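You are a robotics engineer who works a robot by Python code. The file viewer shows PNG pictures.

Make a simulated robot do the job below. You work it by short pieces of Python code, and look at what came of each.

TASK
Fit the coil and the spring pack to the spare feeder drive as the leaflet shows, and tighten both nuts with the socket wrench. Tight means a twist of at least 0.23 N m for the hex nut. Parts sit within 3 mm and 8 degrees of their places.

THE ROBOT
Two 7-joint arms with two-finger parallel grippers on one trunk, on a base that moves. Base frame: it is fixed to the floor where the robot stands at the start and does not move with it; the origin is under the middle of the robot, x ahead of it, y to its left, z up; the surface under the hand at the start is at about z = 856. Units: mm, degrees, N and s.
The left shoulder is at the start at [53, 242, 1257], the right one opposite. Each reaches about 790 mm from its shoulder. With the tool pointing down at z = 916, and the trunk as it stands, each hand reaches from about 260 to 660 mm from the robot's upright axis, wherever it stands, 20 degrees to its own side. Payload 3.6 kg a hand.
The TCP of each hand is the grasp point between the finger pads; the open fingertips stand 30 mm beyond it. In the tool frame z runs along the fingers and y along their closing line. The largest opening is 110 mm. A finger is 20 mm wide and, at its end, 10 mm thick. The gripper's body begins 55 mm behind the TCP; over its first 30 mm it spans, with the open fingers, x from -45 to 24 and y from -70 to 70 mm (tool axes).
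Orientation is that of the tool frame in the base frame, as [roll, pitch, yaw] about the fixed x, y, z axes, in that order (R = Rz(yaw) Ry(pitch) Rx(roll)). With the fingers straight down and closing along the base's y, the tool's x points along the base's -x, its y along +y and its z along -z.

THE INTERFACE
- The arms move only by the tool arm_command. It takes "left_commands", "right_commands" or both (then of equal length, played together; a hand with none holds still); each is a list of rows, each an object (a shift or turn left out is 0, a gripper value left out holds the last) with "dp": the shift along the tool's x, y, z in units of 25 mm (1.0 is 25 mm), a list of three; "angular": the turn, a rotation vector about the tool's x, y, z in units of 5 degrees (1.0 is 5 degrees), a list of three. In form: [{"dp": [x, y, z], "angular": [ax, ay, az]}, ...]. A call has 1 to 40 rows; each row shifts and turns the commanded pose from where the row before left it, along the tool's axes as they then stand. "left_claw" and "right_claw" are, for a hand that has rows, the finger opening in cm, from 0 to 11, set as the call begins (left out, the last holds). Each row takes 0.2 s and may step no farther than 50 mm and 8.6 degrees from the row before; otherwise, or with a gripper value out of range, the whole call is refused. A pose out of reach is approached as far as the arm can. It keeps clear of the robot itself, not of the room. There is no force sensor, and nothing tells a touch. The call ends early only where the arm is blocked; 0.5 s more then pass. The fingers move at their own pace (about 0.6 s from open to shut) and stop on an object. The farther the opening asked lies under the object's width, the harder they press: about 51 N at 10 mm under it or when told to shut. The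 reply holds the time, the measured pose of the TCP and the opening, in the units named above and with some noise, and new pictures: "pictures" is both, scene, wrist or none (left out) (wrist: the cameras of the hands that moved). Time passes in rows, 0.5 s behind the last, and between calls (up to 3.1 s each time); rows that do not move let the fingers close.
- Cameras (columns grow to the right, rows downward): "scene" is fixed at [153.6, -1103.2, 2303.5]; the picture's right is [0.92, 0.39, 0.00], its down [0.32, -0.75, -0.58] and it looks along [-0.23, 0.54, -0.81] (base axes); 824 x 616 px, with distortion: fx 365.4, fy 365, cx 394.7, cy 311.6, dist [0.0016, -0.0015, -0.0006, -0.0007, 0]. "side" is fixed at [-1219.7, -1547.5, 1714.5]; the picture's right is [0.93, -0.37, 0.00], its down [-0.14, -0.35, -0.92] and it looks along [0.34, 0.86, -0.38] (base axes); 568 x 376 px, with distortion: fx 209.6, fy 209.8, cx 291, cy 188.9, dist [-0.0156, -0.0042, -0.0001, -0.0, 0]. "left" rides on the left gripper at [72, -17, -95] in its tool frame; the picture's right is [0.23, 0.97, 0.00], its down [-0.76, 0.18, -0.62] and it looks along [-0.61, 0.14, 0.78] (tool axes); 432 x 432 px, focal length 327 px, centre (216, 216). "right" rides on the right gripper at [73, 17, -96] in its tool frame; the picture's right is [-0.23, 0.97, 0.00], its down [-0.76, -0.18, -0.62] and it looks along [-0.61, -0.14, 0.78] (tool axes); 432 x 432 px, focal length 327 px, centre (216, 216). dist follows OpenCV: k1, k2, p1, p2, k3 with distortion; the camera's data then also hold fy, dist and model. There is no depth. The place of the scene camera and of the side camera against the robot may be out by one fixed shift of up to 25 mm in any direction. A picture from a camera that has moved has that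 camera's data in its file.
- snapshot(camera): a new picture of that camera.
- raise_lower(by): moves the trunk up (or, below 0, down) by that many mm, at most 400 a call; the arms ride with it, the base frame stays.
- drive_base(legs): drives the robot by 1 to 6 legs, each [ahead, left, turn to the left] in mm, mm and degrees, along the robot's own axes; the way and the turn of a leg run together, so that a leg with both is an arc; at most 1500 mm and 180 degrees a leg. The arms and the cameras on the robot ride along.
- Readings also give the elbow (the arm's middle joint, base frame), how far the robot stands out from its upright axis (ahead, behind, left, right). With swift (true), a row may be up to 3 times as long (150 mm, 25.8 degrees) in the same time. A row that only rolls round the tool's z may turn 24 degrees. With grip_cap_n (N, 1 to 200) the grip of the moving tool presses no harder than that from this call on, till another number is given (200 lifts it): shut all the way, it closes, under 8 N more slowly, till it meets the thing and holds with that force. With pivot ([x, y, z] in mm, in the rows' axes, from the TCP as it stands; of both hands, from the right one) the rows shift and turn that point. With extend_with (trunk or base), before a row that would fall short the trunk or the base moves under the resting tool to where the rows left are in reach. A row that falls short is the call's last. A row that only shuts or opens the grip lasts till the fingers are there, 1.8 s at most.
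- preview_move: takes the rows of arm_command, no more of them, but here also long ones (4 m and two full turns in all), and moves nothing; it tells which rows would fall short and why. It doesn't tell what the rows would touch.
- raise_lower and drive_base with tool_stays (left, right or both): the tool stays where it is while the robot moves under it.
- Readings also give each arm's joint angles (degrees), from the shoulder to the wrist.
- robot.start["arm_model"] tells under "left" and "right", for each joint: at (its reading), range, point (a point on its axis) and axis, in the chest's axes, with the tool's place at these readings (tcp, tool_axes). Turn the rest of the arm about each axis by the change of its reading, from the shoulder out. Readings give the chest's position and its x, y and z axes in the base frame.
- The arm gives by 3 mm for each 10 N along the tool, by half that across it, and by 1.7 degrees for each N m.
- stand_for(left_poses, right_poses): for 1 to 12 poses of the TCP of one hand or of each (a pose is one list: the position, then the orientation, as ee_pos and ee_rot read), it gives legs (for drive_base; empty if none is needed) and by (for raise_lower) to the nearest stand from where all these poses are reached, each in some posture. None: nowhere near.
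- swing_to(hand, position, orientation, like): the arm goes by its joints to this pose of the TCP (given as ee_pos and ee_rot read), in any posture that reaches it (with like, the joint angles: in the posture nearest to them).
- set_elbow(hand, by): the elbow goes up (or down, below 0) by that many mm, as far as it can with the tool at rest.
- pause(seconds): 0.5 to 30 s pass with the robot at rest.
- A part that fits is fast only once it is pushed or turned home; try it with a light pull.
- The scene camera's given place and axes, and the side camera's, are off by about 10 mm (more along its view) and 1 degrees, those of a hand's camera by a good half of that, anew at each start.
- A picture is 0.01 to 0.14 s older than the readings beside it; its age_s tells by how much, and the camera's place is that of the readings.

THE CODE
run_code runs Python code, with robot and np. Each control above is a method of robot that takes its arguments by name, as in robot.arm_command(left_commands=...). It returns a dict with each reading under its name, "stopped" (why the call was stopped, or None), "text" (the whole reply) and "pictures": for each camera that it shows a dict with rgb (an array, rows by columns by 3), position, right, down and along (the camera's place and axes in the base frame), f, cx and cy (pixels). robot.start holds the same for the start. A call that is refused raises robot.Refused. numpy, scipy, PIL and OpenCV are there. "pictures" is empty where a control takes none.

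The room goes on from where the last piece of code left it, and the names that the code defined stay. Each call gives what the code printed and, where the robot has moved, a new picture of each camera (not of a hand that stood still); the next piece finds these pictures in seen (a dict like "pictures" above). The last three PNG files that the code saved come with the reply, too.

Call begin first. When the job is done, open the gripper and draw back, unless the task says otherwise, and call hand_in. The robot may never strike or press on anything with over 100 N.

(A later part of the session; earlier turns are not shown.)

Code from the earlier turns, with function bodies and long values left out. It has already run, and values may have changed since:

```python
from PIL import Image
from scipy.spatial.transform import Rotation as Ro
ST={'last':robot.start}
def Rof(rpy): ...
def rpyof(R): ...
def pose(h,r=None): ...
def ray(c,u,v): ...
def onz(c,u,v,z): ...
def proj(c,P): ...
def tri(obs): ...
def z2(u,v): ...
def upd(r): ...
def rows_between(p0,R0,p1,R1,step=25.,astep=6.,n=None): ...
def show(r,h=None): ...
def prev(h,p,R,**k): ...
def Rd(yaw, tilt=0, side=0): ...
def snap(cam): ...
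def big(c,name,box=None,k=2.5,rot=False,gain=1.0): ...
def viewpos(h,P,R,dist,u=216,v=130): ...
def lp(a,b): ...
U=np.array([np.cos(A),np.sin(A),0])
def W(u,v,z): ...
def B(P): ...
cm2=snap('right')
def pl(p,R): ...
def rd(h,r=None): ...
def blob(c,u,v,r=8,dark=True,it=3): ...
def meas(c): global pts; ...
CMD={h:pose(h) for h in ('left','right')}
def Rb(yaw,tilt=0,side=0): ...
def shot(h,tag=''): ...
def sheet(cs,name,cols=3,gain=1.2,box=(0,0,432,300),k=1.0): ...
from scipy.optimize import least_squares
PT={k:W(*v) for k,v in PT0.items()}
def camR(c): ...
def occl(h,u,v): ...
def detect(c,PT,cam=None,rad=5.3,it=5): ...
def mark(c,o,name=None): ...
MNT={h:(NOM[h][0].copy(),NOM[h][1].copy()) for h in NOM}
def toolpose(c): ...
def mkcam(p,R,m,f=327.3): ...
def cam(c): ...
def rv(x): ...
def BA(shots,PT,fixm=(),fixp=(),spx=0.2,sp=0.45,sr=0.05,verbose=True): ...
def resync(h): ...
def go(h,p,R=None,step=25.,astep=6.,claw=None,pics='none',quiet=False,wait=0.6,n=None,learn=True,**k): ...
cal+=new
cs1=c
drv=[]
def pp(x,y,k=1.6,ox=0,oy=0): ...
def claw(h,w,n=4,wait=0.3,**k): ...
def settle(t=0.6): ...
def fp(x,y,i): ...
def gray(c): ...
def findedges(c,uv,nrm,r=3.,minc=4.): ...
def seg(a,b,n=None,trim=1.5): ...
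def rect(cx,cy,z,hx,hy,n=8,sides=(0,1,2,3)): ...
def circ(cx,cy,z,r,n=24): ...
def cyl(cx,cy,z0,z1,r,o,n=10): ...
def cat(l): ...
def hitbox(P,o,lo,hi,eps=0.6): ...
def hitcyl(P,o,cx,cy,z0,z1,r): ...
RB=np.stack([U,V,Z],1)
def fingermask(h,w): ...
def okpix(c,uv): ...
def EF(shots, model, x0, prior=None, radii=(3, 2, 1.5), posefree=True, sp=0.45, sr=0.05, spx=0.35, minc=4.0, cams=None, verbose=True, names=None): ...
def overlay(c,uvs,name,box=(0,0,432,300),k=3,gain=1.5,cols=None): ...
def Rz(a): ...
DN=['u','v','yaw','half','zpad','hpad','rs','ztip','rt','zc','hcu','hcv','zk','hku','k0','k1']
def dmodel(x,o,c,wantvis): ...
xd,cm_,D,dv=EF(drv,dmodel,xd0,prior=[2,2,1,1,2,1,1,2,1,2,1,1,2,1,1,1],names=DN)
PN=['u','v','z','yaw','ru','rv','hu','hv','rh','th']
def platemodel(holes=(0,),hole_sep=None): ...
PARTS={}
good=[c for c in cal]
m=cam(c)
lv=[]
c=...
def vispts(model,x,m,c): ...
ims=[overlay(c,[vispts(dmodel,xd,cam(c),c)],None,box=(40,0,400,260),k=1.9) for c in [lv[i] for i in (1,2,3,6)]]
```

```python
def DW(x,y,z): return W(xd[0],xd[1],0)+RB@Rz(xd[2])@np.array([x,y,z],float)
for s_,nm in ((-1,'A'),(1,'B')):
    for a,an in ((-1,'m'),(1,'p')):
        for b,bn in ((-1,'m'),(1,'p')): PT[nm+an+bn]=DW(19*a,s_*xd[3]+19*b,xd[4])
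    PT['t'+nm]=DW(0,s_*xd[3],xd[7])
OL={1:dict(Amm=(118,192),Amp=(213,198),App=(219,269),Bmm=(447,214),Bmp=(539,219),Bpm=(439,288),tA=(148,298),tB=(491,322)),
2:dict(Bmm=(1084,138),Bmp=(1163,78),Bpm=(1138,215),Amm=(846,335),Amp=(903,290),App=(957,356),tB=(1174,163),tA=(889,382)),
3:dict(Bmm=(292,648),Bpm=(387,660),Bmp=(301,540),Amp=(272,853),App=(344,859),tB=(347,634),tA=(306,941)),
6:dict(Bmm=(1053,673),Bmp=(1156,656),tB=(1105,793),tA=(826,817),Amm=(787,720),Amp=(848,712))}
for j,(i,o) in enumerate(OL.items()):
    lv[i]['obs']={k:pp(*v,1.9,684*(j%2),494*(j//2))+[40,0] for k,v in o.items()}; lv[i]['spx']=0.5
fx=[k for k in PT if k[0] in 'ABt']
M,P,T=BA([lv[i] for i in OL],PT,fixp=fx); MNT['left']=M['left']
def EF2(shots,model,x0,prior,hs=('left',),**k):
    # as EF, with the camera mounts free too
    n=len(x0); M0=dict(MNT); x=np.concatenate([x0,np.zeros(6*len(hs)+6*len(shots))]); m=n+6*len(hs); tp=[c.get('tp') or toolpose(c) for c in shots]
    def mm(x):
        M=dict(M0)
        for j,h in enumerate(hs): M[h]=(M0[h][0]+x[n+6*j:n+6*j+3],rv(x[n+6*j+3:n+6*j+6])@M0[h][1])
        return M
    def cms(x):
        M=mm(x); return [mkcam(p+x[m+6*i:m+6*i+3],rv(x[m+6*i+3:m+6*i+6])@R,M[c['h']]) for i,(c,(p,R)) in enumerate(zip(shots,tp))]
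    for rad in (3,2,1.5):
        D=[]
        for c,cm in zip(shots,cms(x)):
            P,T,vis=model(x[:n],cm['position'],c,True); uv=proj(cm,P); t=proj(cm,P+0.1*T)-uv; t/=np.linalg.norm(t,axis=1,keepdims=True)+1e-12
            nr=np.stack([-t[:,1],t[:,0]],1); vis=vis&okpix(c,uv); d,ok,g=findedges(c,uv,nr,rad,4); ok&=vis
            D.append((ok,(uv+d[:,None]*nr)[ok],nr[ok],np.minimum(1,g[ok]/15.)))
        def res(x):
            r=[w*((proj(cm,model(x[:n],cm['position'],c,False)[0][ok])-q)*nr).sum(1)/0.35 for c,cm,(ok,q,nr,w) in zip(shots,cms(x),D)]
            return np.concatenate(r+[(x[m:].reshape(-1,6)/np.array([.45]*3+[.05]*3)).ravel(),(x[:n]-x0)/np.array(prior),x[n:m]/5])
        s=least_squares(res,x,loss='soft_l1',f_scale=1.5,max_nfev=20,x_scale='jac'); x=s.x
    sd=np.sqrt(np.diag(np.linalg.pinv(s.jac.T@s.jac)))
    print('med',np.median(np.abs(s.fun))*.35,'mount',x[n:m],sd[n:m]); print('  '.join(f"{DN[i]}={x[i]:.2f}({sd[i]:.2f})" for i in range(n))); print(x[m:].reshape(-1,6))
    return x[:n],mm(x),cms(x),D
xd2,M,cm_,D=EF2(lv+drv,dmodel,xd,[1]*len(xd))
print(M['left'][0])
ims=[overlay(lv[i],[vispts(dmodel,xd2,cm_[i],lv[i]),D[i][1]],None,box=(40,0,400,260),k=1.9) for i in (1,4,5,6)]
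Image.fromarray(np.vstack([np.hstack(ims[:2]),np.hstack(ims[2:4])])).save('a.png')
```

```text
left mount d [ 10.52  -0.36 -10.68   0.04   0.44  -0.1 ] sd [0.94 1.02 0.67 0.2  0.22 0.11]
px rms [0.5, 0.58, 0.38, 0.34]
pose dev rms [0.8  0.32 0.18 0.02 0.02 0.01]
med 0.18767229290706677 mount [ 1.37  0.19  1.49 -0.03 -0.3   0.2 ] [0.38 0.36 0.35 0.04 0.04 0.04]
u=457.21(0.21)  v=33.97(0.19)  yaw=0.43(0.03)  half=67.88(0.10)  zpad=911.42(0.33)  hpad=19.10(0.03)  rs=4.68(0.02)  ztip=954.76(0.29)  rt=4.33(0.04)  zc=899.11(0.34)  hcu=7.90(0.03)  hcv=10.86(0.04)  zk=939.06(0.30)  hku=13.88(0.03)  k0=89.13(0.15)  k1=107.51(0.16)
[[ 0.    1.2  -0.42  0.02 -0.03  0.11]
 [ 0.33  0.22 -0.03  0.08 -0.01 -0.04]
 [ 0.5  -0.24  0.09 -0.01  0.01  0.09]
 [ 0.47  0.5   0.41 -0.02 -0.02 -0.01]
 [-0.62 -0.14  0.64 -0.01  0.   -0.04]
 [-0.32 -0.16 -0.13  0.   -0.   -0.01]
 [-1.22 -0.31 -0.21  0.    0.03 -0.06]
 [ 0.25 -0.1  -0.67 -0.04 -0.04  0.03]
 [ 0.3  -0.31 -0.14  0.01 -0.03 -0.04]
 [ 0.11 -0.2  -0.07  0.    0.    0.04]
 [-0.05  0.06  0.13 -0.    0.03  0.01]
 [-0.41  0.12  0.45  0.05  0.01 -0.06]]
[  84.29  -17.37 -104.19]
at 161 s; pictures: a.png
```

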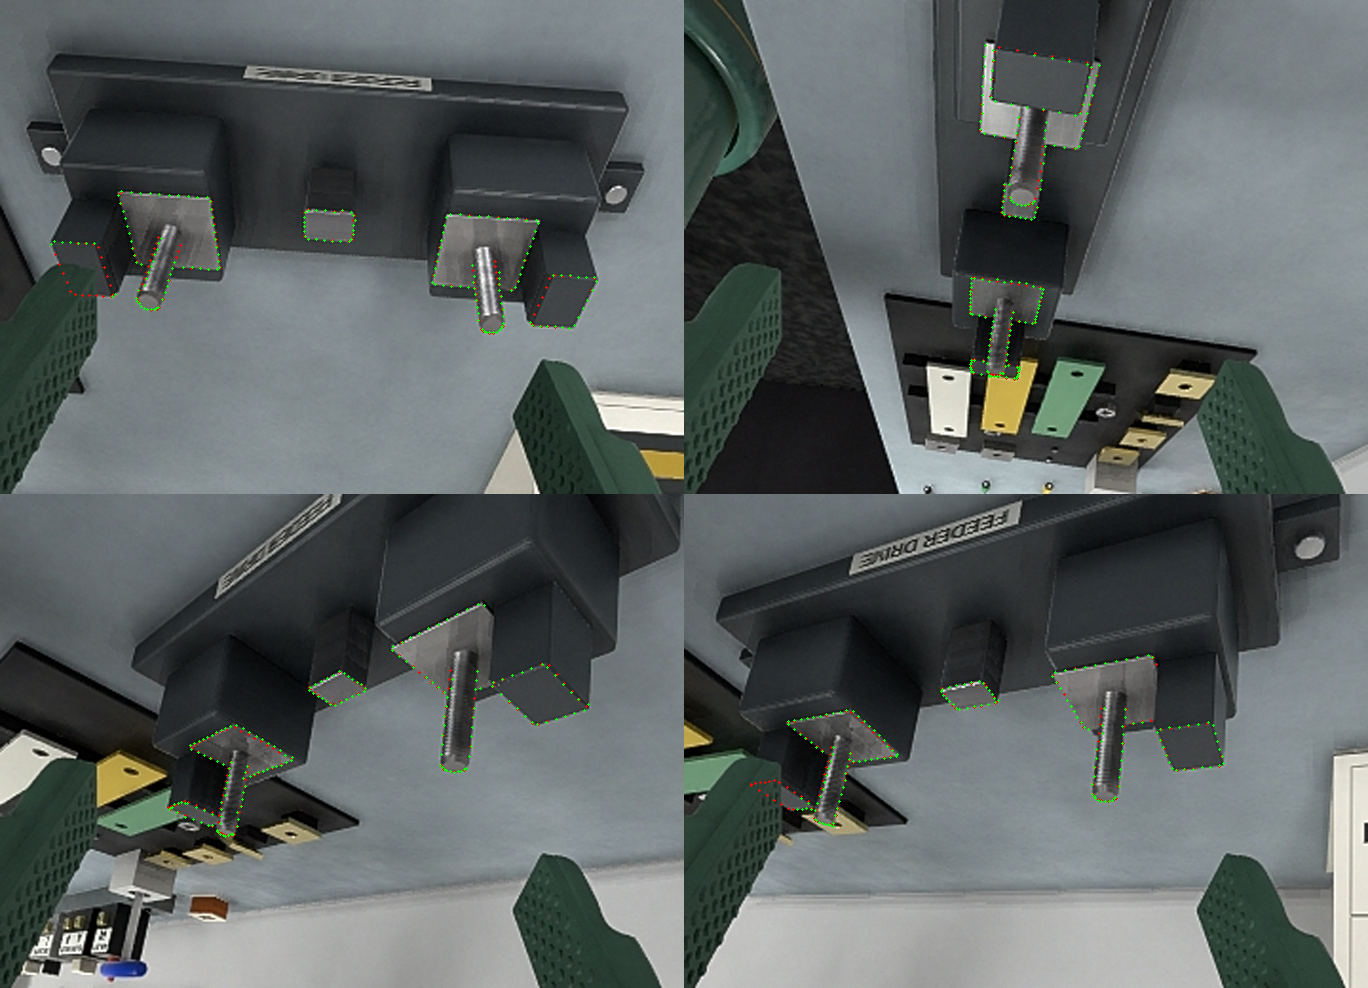

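```python
MNT.update(M); xd=xd2
for c in lv: c.pop('mask',None)
def boxpts(lo,hi,s=12):
    g=[np.linspace(a,b,max(2,int((b-a)/s)+1)) for a,b in zip(lo,hi)]
    return np.stack(np.meshgrid(*g),-1).reshape(-1,3)
def handpts(h,p,R,w):
    sy=1 if h=='right' else -1
    Q=np.concatenate([boxpts((-10,w/2,-55),(10,w/2+18,10)),boxpts((-10,-w/2-18,-55),(10,-w/2,10)),boxpts((-10,w/2,10),(10,w/2+10,30)),boxpts((-10,-w/2-10,10),(10,-w/2,30)),boxpts((-48,-75,-110),(28,75,-55)),boxpts((-50,-50,-240),(50,50,-110)),boxpts((40,sy*17-22,-130),(108,sy*17+22,-85))])
    return Q@R.T+p
from scipy.spatial import cKDTree
def gap(pl_,Rl,wl,pr,Rr_,wr): return cKDTree(handpts('left',pl_,Rl,wl)).query(handpts('right',pr,Rr_,wr))[0].min()
go('left',W(350,190,1060),Rb(-40,35))
cv_=[]
for (yaw,tilt,dist) in [(-10,5,270),(35,0,260),(78,0,250)]:
    R=Rb(yaw,tilt); p=viewpos('right',W(774,-553,885),R,dist,v=125); print(B(p)); prev('right',p,R)
prev('right',W(774,-553,905),Rb(78,0))
```

```text
left B [ 349.7   190.92 1057.9 ] err [-0.3   0.92 -2.1 ] rerr [-0.06 -0.08 -0.  ] w 109.9 q [54, 73, -79, 128, 85, -49, 3]
[ 733.07 -538.69 1034.43]
every row is in reach
[ 749.36 -562.81 1028.38]
every row is in reach
[ 764.33 -573.44 1019.18]
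every row is in reach
right hand would fall short: row 13, 14 (row 13: the arm is stretched; short by 7.0 mm and 1.0 degrees; the last pose is in reach with the trunk moved by -200.0 mm; with extend_with the robot looks for a place from which the rows are in reach)
at 163 s; pictures: scene, left, side
```

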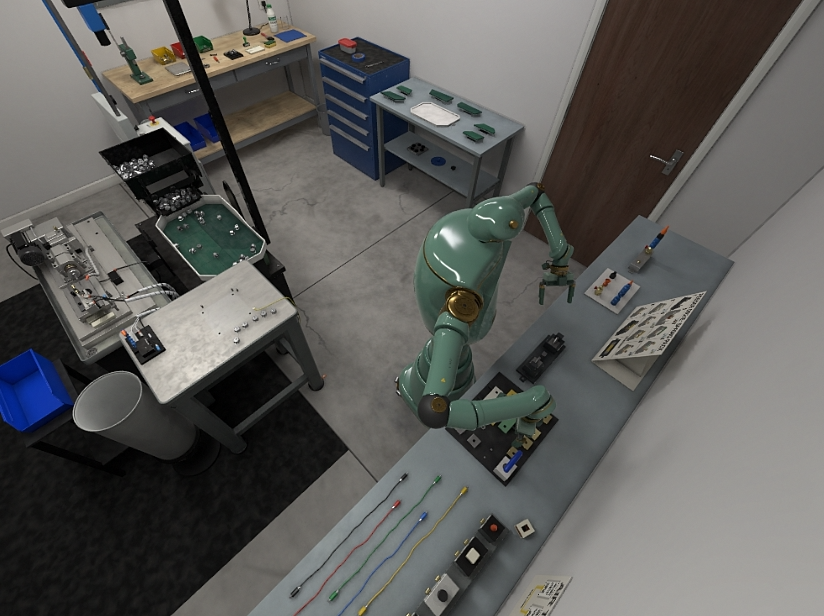

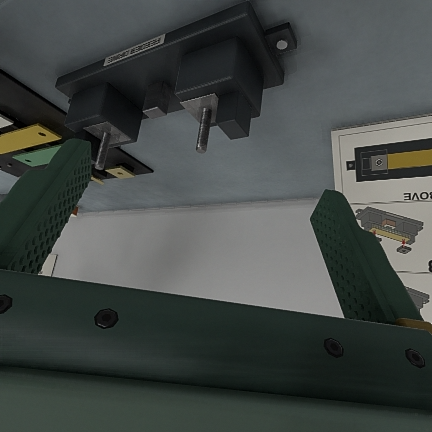

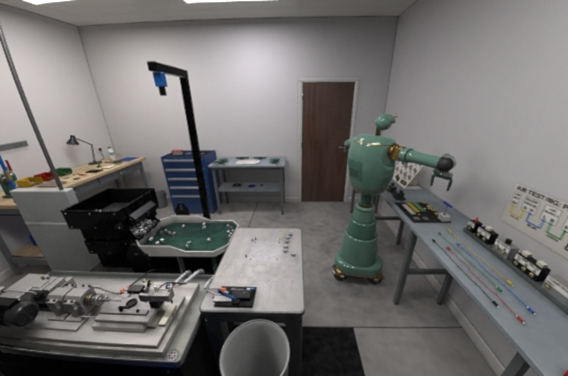

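```python
print('wall',B(onz(cm2,357,184,856)),B(onz(cm2,103,238,856)))
go('right',W(680,-520,1120),Rb(0,5))
for (yaw,tilt,dist) in [(-10,12,300),(-10,-5,280),(35,0,290)]:
    R=Rb(yaw,tilt); p=viewpos('right',W(774,-565,885),R,dist,v=125); print(B(p)); go('right',p,R); cv_.append(shot('right'))
sheet(cv_,'a.png',cols=2,gain=1.3,box=(0,0,432,280),k=1.6)
```

```text
wall [ 841.51 -321.89  856.  ] [ 842.54 -712.96  856.  ]
right B [ 677.9  -521.37 1119.9 ] err [-2.1  -1.37 -0.1 ] rerr [ 0.   0.1 -0.1] w 109.9 q [76, 87, -82, 91, 114, -93, 56]
[ 699.28 -542.02 1052.75]
right B [ 699.21 -542.63 1052.1 ] err [-0.07 -0.61 -0.65] rerr [-0.31 -0.05  0.24] w 109.9 q [68, 84, -86, 86, 101, -72, 58]
[ 756.48 -553.91 1049.09]
right B [ 756.93 -553.98 1050.6 ] err [ 0.45 -0.07  1.51] rerr [-0.02 -0.1  -0.1 ] w 109.9 q [74, 60, -86, 37, 124, -97, 39]
[ 738.5  -579.16 1056.  ]
right B [ 737.83 -579.36 1055.4 ] err [-0.67 -0.2  -0.6 ] rerr [0.16 0.11 0.1 ] w 109.9 q [69, 70, -80, 53, 118, -91, -3]
at 171 s; pictures: scene, right, side, a.png
```

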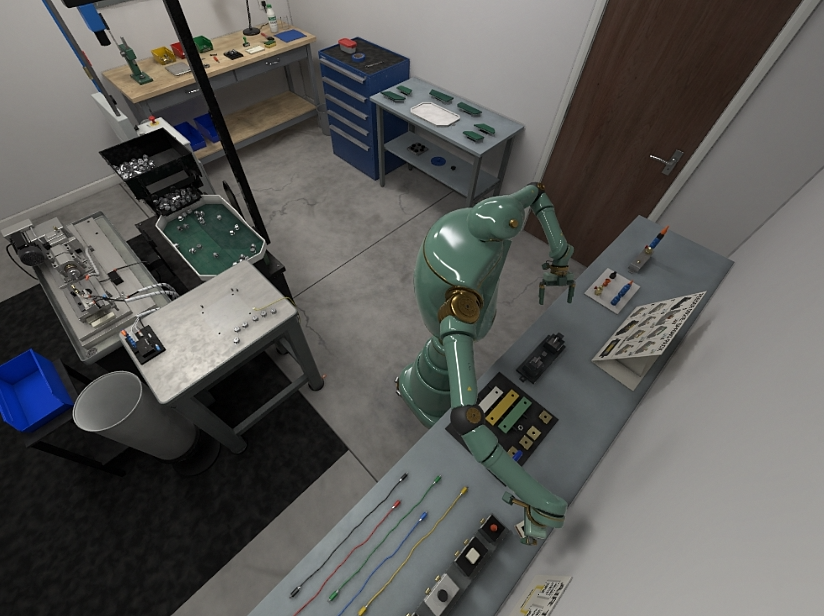

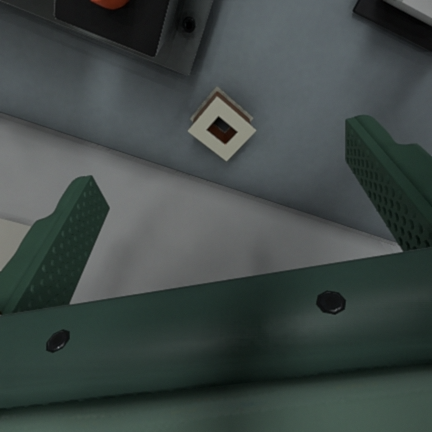

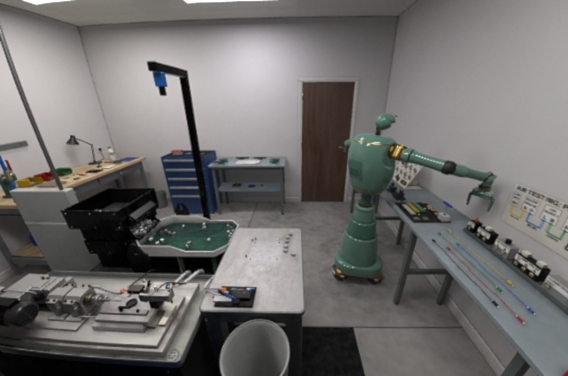

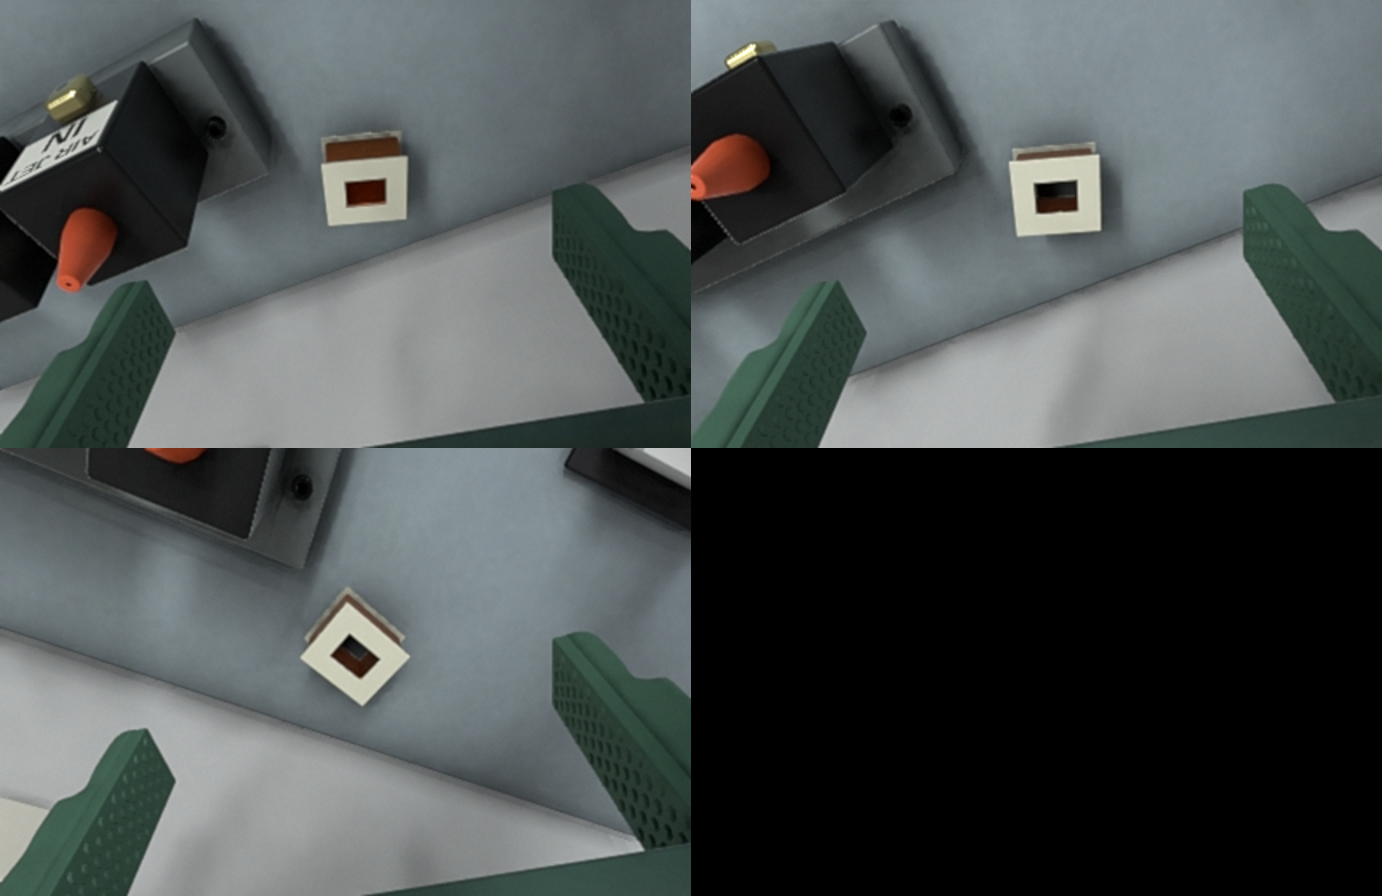

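```python
c0,c1,c2_=cv_
def T3(a,b,c_=None):
    ob=[(cam(c0),*pp(*a)),(cam(c1),*pp(*b,1.6,691,0))]
    if c_: ob.append((cam(c2_),*pp(*c_,1.6,0,448)))
    return B(tri(ob)[0])
cs=[T3((321,162),(1009,162),(348,601)),T3((408,156),(1100,155),(409,657)),T3((407,219),(1102,231),(363,707)),T3((328,226),(1018,237),(301,657))]
print(cs); print('bottom',T3((321,138),(1011,149),(347,588)),T3((401,130),(1096,142),(405,637)))
print('jet tip',T3((69,284),(697,187)),'box corner',T3((188,246),(844,191),(248,539)),T3((101,148),(757,56)),'base corner',T3((268,172),(956,174),(303,568)))
CN=['u','v','z','yaw','ru','rv','hu','hv','iu','iv']
def coilmodel(x,o,c,wv):
    u,v,z,yaw,ru,rv_,hu,hv,iu,iv=x
    Rm=RB@Rz(yaw)@rv(np.array([ru,rv_,0])); P,T=cat([rect(0,0,0,hu,hv,12),rect(0,0,0,iu,iv,8)])
    return P@Rm.T+W(u,v,z),T@Rm.T,np.ones(len(P),bool)
m_=np.mean(cs,0); d=cs[1]-cs[0]; yaw=np.degrees(np.arctan2(-d[0],d[1])); print(m_,yaw)
xc,cm_,D,_=EF(cv_,coilmodel,[*m_,yaw,0,0,20,23,8.5,11.5],prior=[2,2,2,3,.2,.2,2,2,2,2],names=CN)
ims=[overlay(c,[vispts(coilmodel,xc,m,c)],None,box=(175,65,275,175),k=4.5,gain=1.1) for c,m in zip(cv_,cm_)]; Image.fromarray(np.hstack(ims)).save('a.png')
```

```text
[array([ 752.47, -571.84,  876.61]), array([ 768.48, -528.06,  876.03]), array([ 805.92, -540.64,  878.45]), array([ 790.36, -584.71,  878.85])]
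bottom [ 752.41 -571.8   852.06] [ 767.75 -528.29  849.15]
jet tip [ 698.07 -649.67  987.63] box corner [ 722.04 -621.79  954.28] [ 672.3  -622.6   954.32] base corner [ 745.79 -599.53  877.95]
[ 779.31 -556.31  877.48] -20.08185843413326
n [80, 80, 80] med px 0.084
u=779.19(0.56)  v=-556.47(0.29)  z=877.91(1.13)  yaw=-18.79(0.13)  ru=0.01(0.18)  rv=-0.09(0.20)  hu=20.39(0.10)  hv=23.24(0.10)  iu=8.14(0.06)  iv=11.27(0.07)
at 171 s; pictures: a.png
```

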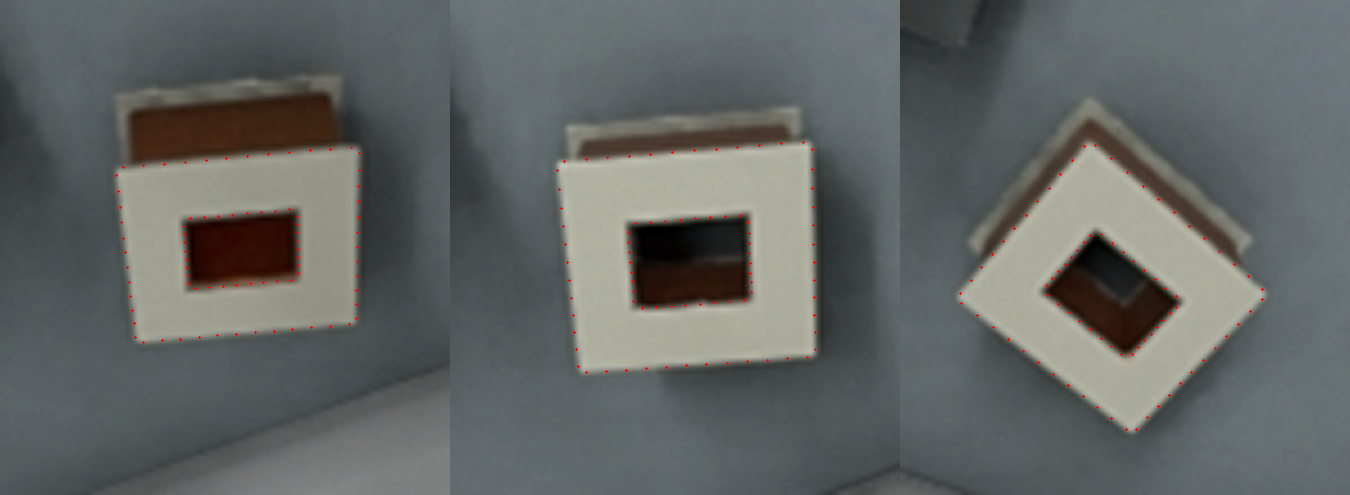

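```python
Rc_=Rb(xc[3],18)
tip=W(xc[0],xc[1],865)-Rc_[:,2]*0+Rb(xc[3])@np.array([-2,0,0])
pg=tip-30*Rc_[:,2]; print(B(pg))
p0,R0=CMD['right']; pa=pg+[0,0,110]
print(robot.preview_move(right_commands=rows_between(p0,R0,pa,Rc_)+rows_between(pa,Rc_,pg,Rc_))['text'])
print('wall',[B(onz(cam(c0),*pp(*q),853)) for q in [(180,330),(550,210)]],[B(onz(cam(c2_),*pp(*q,1.6,0,448),853)) for q in [(10,631),(630,835)]])
print('wall tri',B(tri([(cam(c0),*pp(196,18)),(cam(c1),*pp(884,20,1.6,691,0))])[0]))
big(lv[5],'a.png',box=(0,60,260,240),k=5,gain=1.8)
```

```text
[ 772.3  -554.13  893.53]
every row is in reach
wall [array([ 850.94, -740.03,  853.  ]), array([ 857.55, -456.61,  853.  ])] [array([ 848.29, -746.47,  853.  ]), array([ 845.4 , -297.18,  853.  ])]
wall tri [ 672.75 -601.48  853.57]
at 171 s; pictures: scene, side, a.png
```

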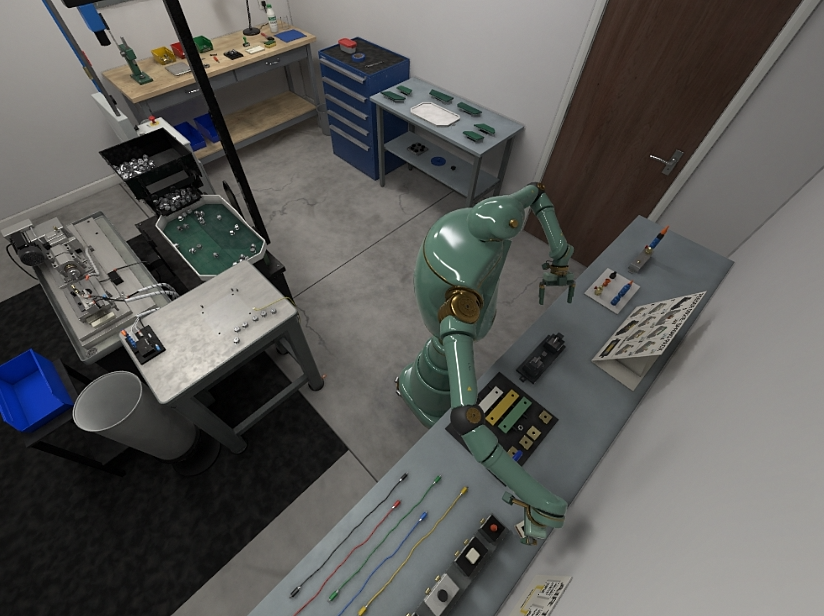

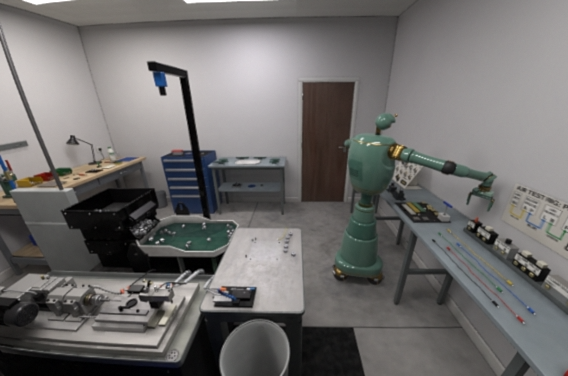

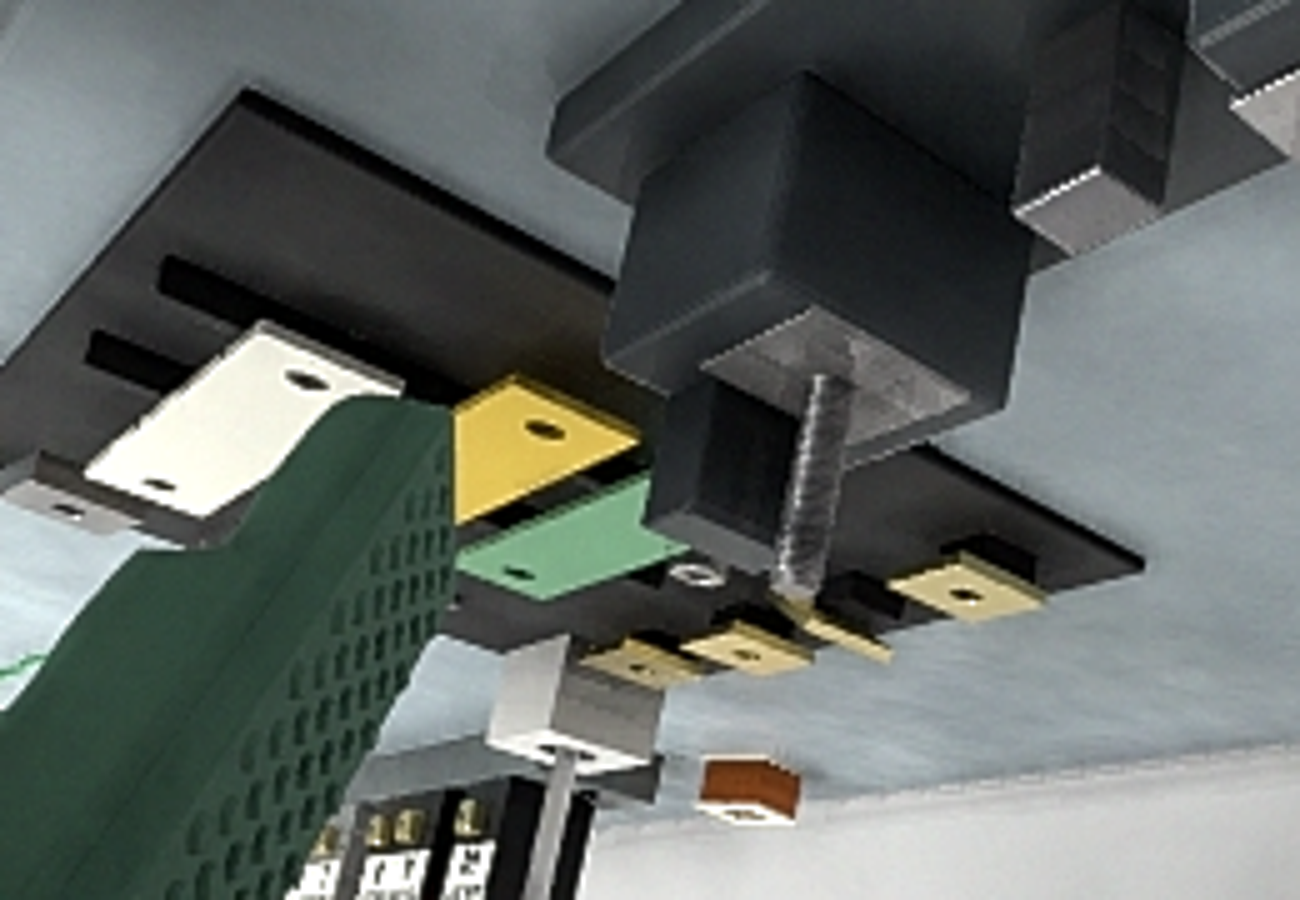

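```python
Rc_=Rb(xc[3],16)
tip=W(xc[0],xc[1],863)+Rb(xc[3])@np.array([-2,0,0])
pg=tip-30*Rc_[:,2]
go('right',pg+[0,0,130],Rc_,claw=6.2)
go('right',pg+[0,0,60],Rc_,step=15); ca=shot('right')
xc2,cm_,D,_=EF(cv_+[ca],coilmodel,xc,prior=[2,2,2,3,.2,.2,2,2,2,2],names=CN)
big(snap('scene'),'a.png',box=(460,420,600,570),k=6,gain=1.3)
```

```text
right B [ 772.59 -554.29 1022.4 ] err [-0.66  0.17  0.56] rerr [ 0.06 -0.13  0.22] w 62.3 q [70, 71, -89, 63, 100, -65, 56]
right B [ 773.67 -554.26  951.7 ] err [ 0.42  0.19 -0.14] rerr [ 0.06 -0.13  0.22] w 62.3 q [62, 63, -89, 51, 101, -55, 48]
n [80, 80, 80, 80] med px 0.114
u=778.66(0.45)  v=-556.38(0.27)  z=878.86(0.81)  yaw=-18.73(0.10)  ru=0.06(0.16)  rv=-0.22(0.20)  hu=20.37(0.08)  hv=23.11(0.09)  iu=8.16(0.05)  iv=11.29(0.05)
at 176 s; pictures: scene, right, side, a.png
```

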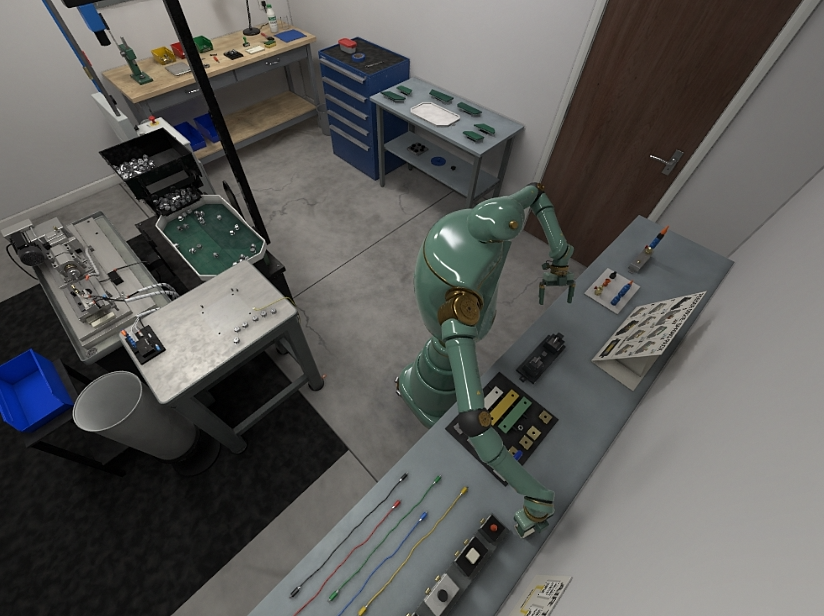

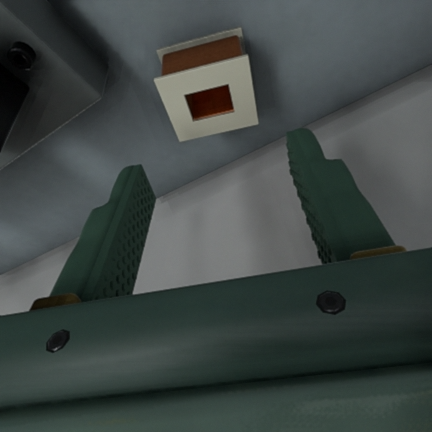

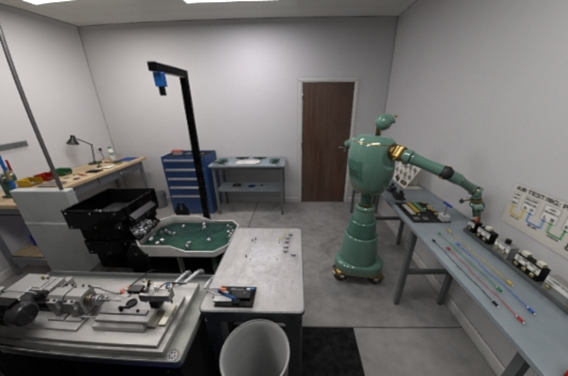

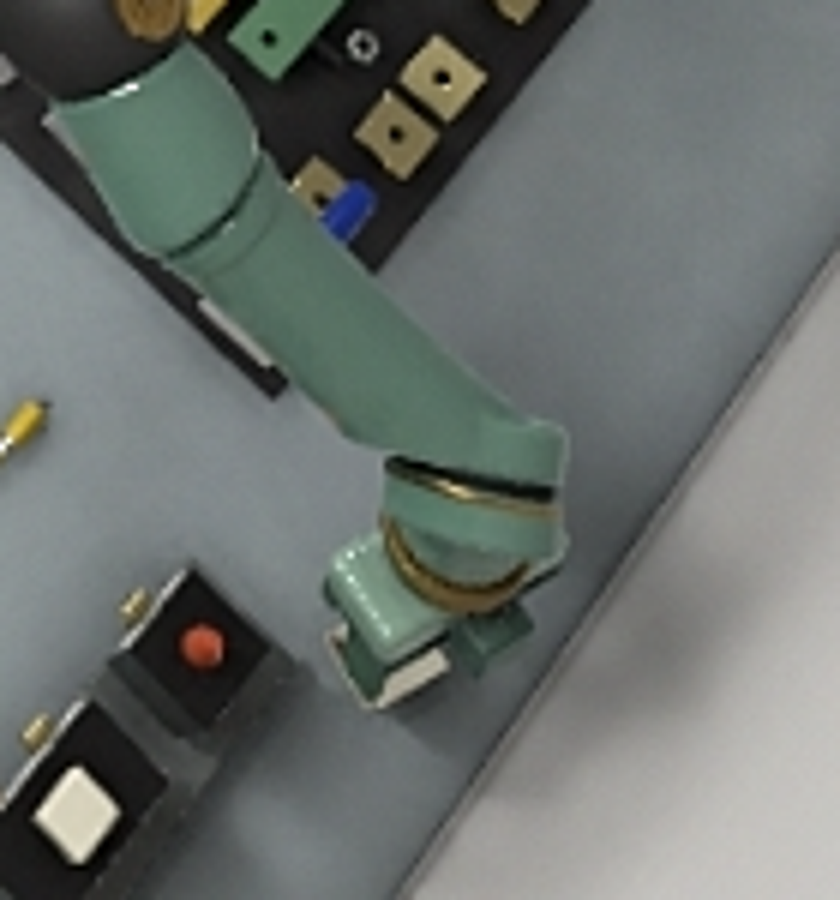

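```python
tip=W(xc2[0],xc2[1],864)+Rb(xc[3])@np.array([-2,0,0]); pg=tip-30*Rc_[:,2]
go('right',pg+[0,0,25],step=10)
go('right',pg,step=8,learn=False)
cb=shot('right')
if np.linalg.norm(pose('right')[0]-pg)<2.5:
    claw('right',0,n=8,grip_cap_n=30); print(B(pose('right')[0]))
cc=shot('right'); sheet([cb,cc],'a.png',cols=2,k=1.6,gain=1.3)
```

```text
right B [ 773.97 -554.46  917.1 ] err [ 1.25 -0.1  -0.74] rerr [ 0.05 -0.11  0.19] w 62.3 q [57, 58, -87, 42, 103, -51, 42]
right B [ 773.71 -554.36  893.2 ] err [0.99 0.01 0.36] rerr [ 0.05 -0.1   0.17] w 62.3 q [55, 51, -86, 30, 108, -49, 33]
right width 45.5 None
[ 773.5  -554.12  893.4 ]
at 183 s; pictures: scene, right, side, a.png
```

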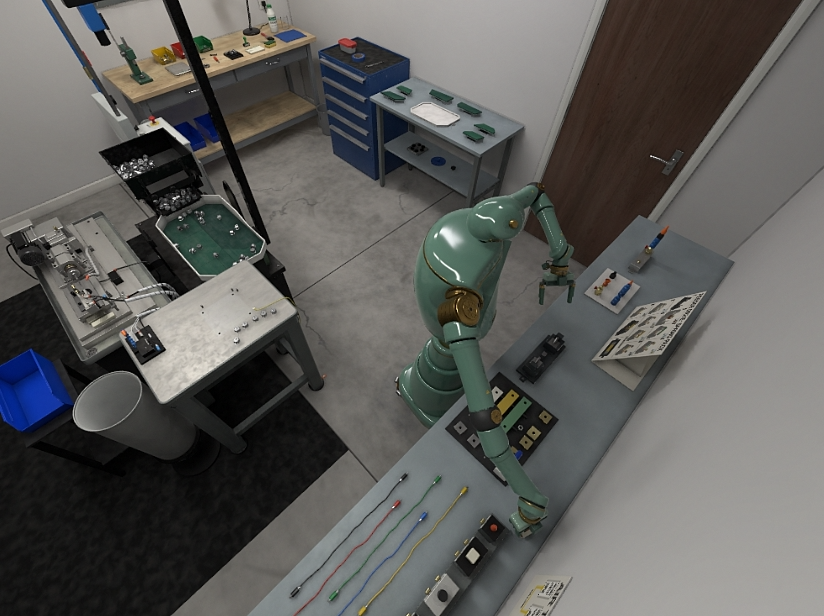

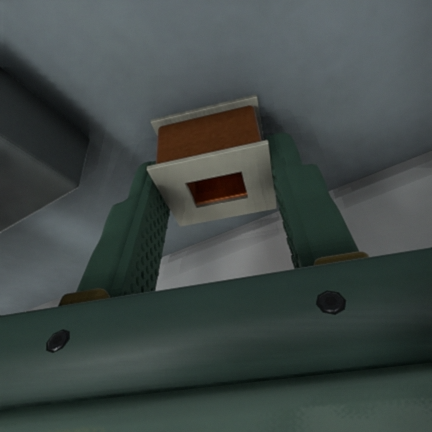

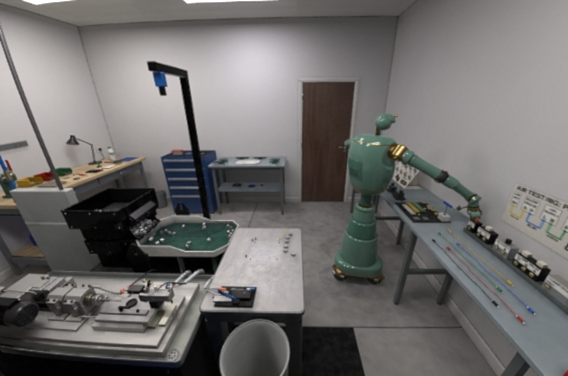

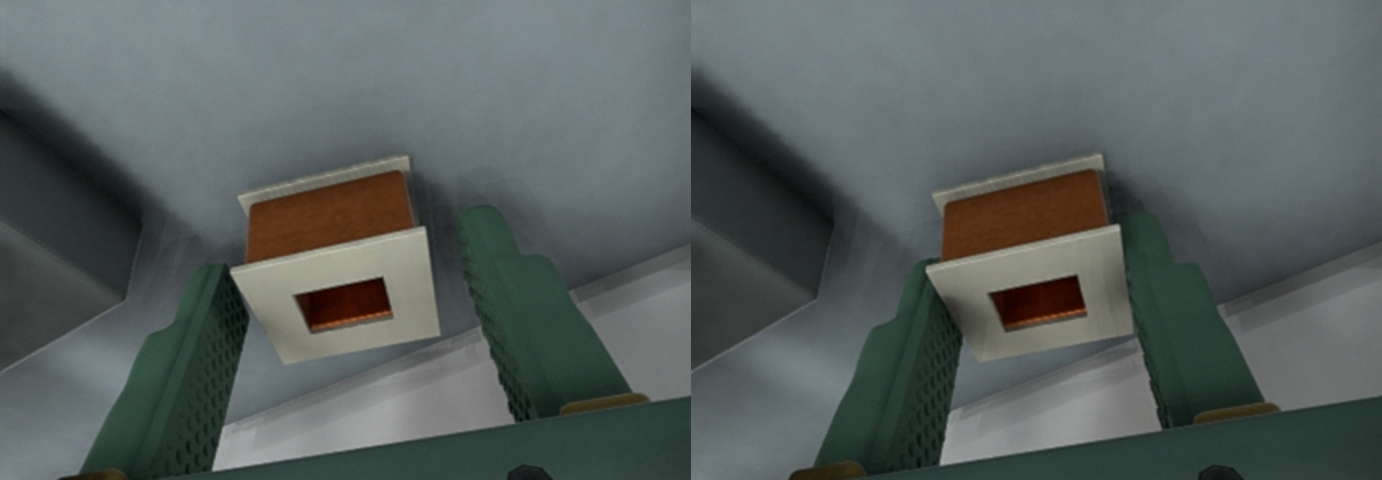

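```python
go('right',pg+[0,0,30],step=8,learn=False)
go('right',pg+[0,0,130]-15*U,step=20)
go('right',pg+[0,0,200]-50*U,step=20)
cd=shot('right')
Rp=Rb(xd[2],16)
go('right',W(520,-200,1080),Rp,step=30)
go('right',W(450,34,1000),Rp,step=25)
ce=shot('right')
sheet([cd,ce],'a.png',cols=2,k=1.6,gain=1.4)
print(gap(*CMD['left'],110,*CMD['right'],46))
```

```text
right B [ 773.47 -554.57  923.7 ] err [ 0.75 -0.2   0.86] rerr [ 0.08 -0.01  0.07] w 45.5 q [58, 58, -88, 42, 104, -51, 42]
right B [ 756.84 -554.02 1020.8 ] err [-0.88  0.34 -2.04] rerr [ 0.08 -0.01  0.07] w 45.5 q [68, 73, -87, 68, 98, -65, 58]
right B [ 723.72 -554.06 1091.3 ] err [ 1.    0.3  -1.54] rerr [ 0.07 -0.01  0.07] w 45.5 q [72, 84, -84, 85, 99, -77, 68]
right B [ 522.79 -201.23 1079.7 ] err [ 2.79 -1.23 -0.3 ] rerr [ 0.39 -0.2   0.08] w 45.5 q [77, 51, -94, 131, 90, -107, 139]
right B [ 450.17   34.33 1002.1 ] err [0.17 0.33 2.1 ] rerr [ 0.1   0.   -0.01] w 45.5 q [70, 3, -98, 92, 87, -107, 150]
53.356333479906105
at 197 s; pictures: scene, right, side, a.png
```

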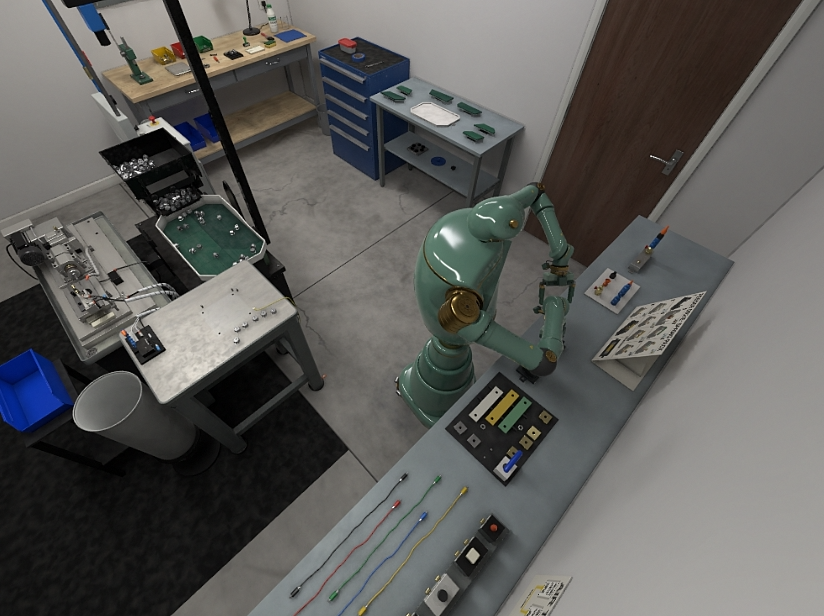

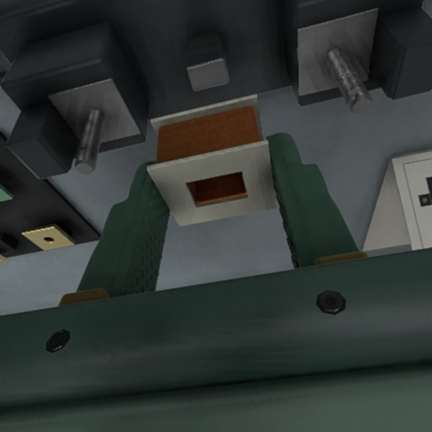

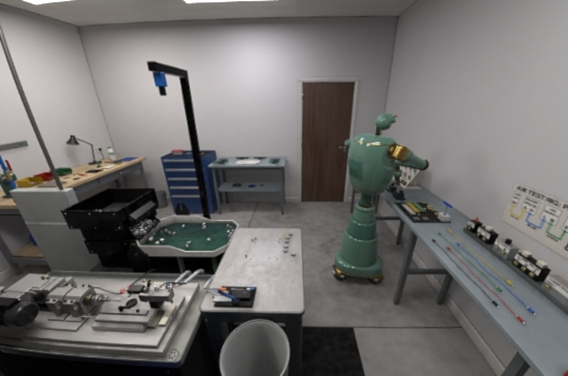

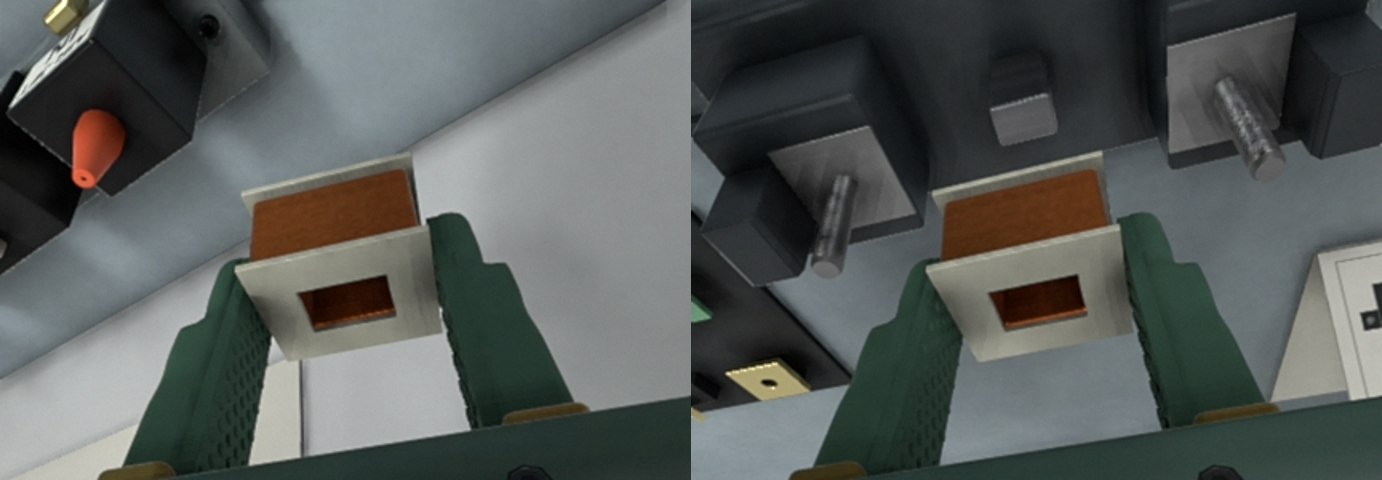

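```python
def facing_rect(ol,hu,hv,ztop,zbot,nu=10,nv=10,far=True,trim=2.5):
    q=[(-hu,-hv),(hu,-hv),(hu,hv),(-hu,hv)]; nn=[(0,-1),(1,0),(0,1),(-1,0)]; L=[];vis=[]
    for i in range(4):
        f=(ol[:2]-q[i])@nn[i]>0; n_=nv if i%2 else nu
        L.append(seg((*q[i],ztop),(*q[(i+1)%4],ztop),n_,trim)); vis+=[(not f) and far]*n_
        L.append(seg((*q[i],zbot),(*q[(i+1)%4],zbot),n_,trim)); vis+=[bool(f)]*n_
    P,T=cat(L); return P,T,np.array(vis)
class Coil:
    hu,hv,H,tf,iu,iv=20.2,23.1,27.,1.6,8.3,11.3
    def pts(s,ol,c=None):
        P1,T1,v1=facing_rect(ol,s.hu,s.hv,0,-s.tf); P2,T2,v2=facing_rect(ol,s.hu,s.hv,-s.H,-s.H,far=False)
        P3,T3_=rect(0,0,0,s.iu,s.iv,8); v3=np.repeat([ol[1]<-s.iv,ol[0]>s.iu,ol[1]>s.iv,ol[0]<-s.iu],8)
        return np.concatenate([P1,P2,P3]),np.concatenate([T1,T2,T3_]),np.concatenate([v1,v2,v3])
    def box(s): return (-s.hu,-s.hv,-s.H),(s.hu,s.hv,0)
STACK={'A':0.,'B':0.,'coil':False,'leaf':0.}
def handocc(P,o,c):
    # hidden by the right hand (for the left camera)
    if c['h']=='right' or 'rpose' not in c: return np.zeros(len(P),bool)
    p,R=c['rpose']; w=c['rw']; Pl=(P-p)@R; ol=(o-p)@R
    return hitbox(Pl,ol,(-11.5,w/2-1,8),(11.5,w/2+12,31.5),0)|hitbox(Pl,ol,(-11.5,-w/2-12,8),(11.5,-w/2+1,31.5),0)|hitbox(Pl,ol,(-12,w/2-1,-60),(12,w/2+21,12),0)|hitbox(Pl,ol,(-12,-w/2-21,-60),(12,-w/2+1,12),0)|hitbox(Pl,ol,(-50,-75,-200),(30,75,-52),0)
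_shot=shot
def shot(h,tag=''):
    c=_shot(h,tag)
    if h=='left': c['rpose']=pose('right'); c['rw']=ST['last']['right_grip_width']
    return c
RD=RB@Rz(xd[2]); TD=W(xd[0],xd[1],0)
def D2W(p): return TD+RD@np.array(p,float)
def W2D(p): return (np.array(p,float)-TD)@RD
def drivepts(o,c):
    return dmodel(xd,o,c,True)
def scenemodel(part,Rinit,extra=None):
    cache={}
    def m(x,o,c,wv):
        t=D2W(x[:3]); Rm=RD@rv(x[3:6])@RD.T@Rinit; ol=Rm.T@(o-t)
        P,T,vis=part.pts(ol,c); P=P@Rm.T+t; T=T@Rm.T
        if wv:
            Pd,Td,vd=drivepts(o,c); lo,hi=part.box()
            vd=vd&~hitbox((Pd-t)@Rm,ol,np.array(lo)-1,np.array(hi)+1,0)
            cache[c['id']]=(Pd,Td); vis=np.concatenate([vis,vd]); P=np.concatenate([P,Pd]);T=np.concatenate([T,Td])
            vis&=~handocc(P,o,c)
            n_=len(P)-len(Pd); Pl=W2D(P[:n_]); od=W2D(o)
            for s_ in (-1,1):
                a,b=sorted((s_*88,s_*107.6)); vis[:n_]&=~hitbox(Pl,od,(-15,a-1,850),(15,b+1,940),0.)
                a,b=sorted((s_*47.5,s_*108)); vis[:n_]&=~hitbox(Pl,od,(-29,a,850),(29,b,911.),0.)
                vis[:n_]&=~hitcyl(Pl,od,0,s_*xd[3],911,955,6)
            return P,T,vis
        Pd,Td=cache[c['id']]
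        return np.concatenate([P,Pd]),None,None
    return m
def heldfit(shots,part,t0,R0,prior=(1.5,1.5,1.5,1,1,1),radii=(3,2,1.5),name='a.png',k=3,box=None,gain=1.6,sp=0.5,sr=0.06):
    mdl=scenemodel(part,R0)
    x,cm_,D,dv=EF(shots,mdl,[*W2D(t0),0,0,0],prior=prior,radii=radii,names=['x','y','z','rx','ry','rz'],verbose=False,sp=sp,sr=sr)
    t=D2W(x[:3]); Rm=RD@rv(x[3:6])@RD.T@R0
    if name:
        ims=[]
        for c,m,d in zip(shots,cm_,D):
            u,v=proj(m,t); b=box or 200
            x0=int(np.clip(u-b/2,0,432-b)); y0=int(np.clip(v-b/2,0,432-b))
            ims.append(overlay(c,[proj(m,mdl(x,m['position'],c,True)[0][d[0]])],None,box=(x0,y0,x0+b,y0+b),k=k,gain=gain))
        Image.fromarray(np.hstack(ims)).save(name)
    out={'t':t,'R':Rm,'cams':cm_,'dv':dv,'D':D}
    for c,d_ in zip(shots,dv):
        if c['h']=='right':
            p,R=c.get('tp') or toolpose(c); p=p+d_[:3]; R=rv(d_[3:])@R; out['tool']=(p,R); out['held']=(R.T@(t-p),R.T@Rm)
    print('part',W2D(t),'rot',np.degrees(Ro.from_matrix(RD.T@Rm).as_rotvec()),'n',[int(d[0].sum()) for d in D],'dv',dv[:,:3].round(1).tolist())
    return out
coil=Coil()
pR,RR=toolpose(cb); Rcoil=RB@Rz(xc2[3]); held=(RR.T@(W(*xc2[:3])-pR),RR.T@Rcoil); held[0][1]=0.2; print(held)
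def held2world(held,c): p,R=toolpose(c); return p+R@held[0],R@held[1]
cl=shot('left')
f=heldfit([ce,cl],coil,*held2world(held,ce),box=300,k=2.3); print(f['held'])
```

```text
(array([-1.31,  0.2 , 15.25]), array([[-0.96, -0.  , -0.28],
       [-0.  ,  1.  ,  0.  ],
       [ 0.28,  0.  , -0.96]]))
part [ -3.38  -0.14 989.05] rot [-0.37  2.31 -0.21] n [204, 190] dv [[-0.1, -1.5, -0.9], [-0.9, 1.0, 1.3]]
(array([-0.46,  0.51, 12.7 ]), array([[-0.95, -0.  , -0.31],
       [-0.  ,  1.  ,  0.01],
       [ 0.31,  0.01, -0.95]]))
at 197 s; pictures: a.png
```

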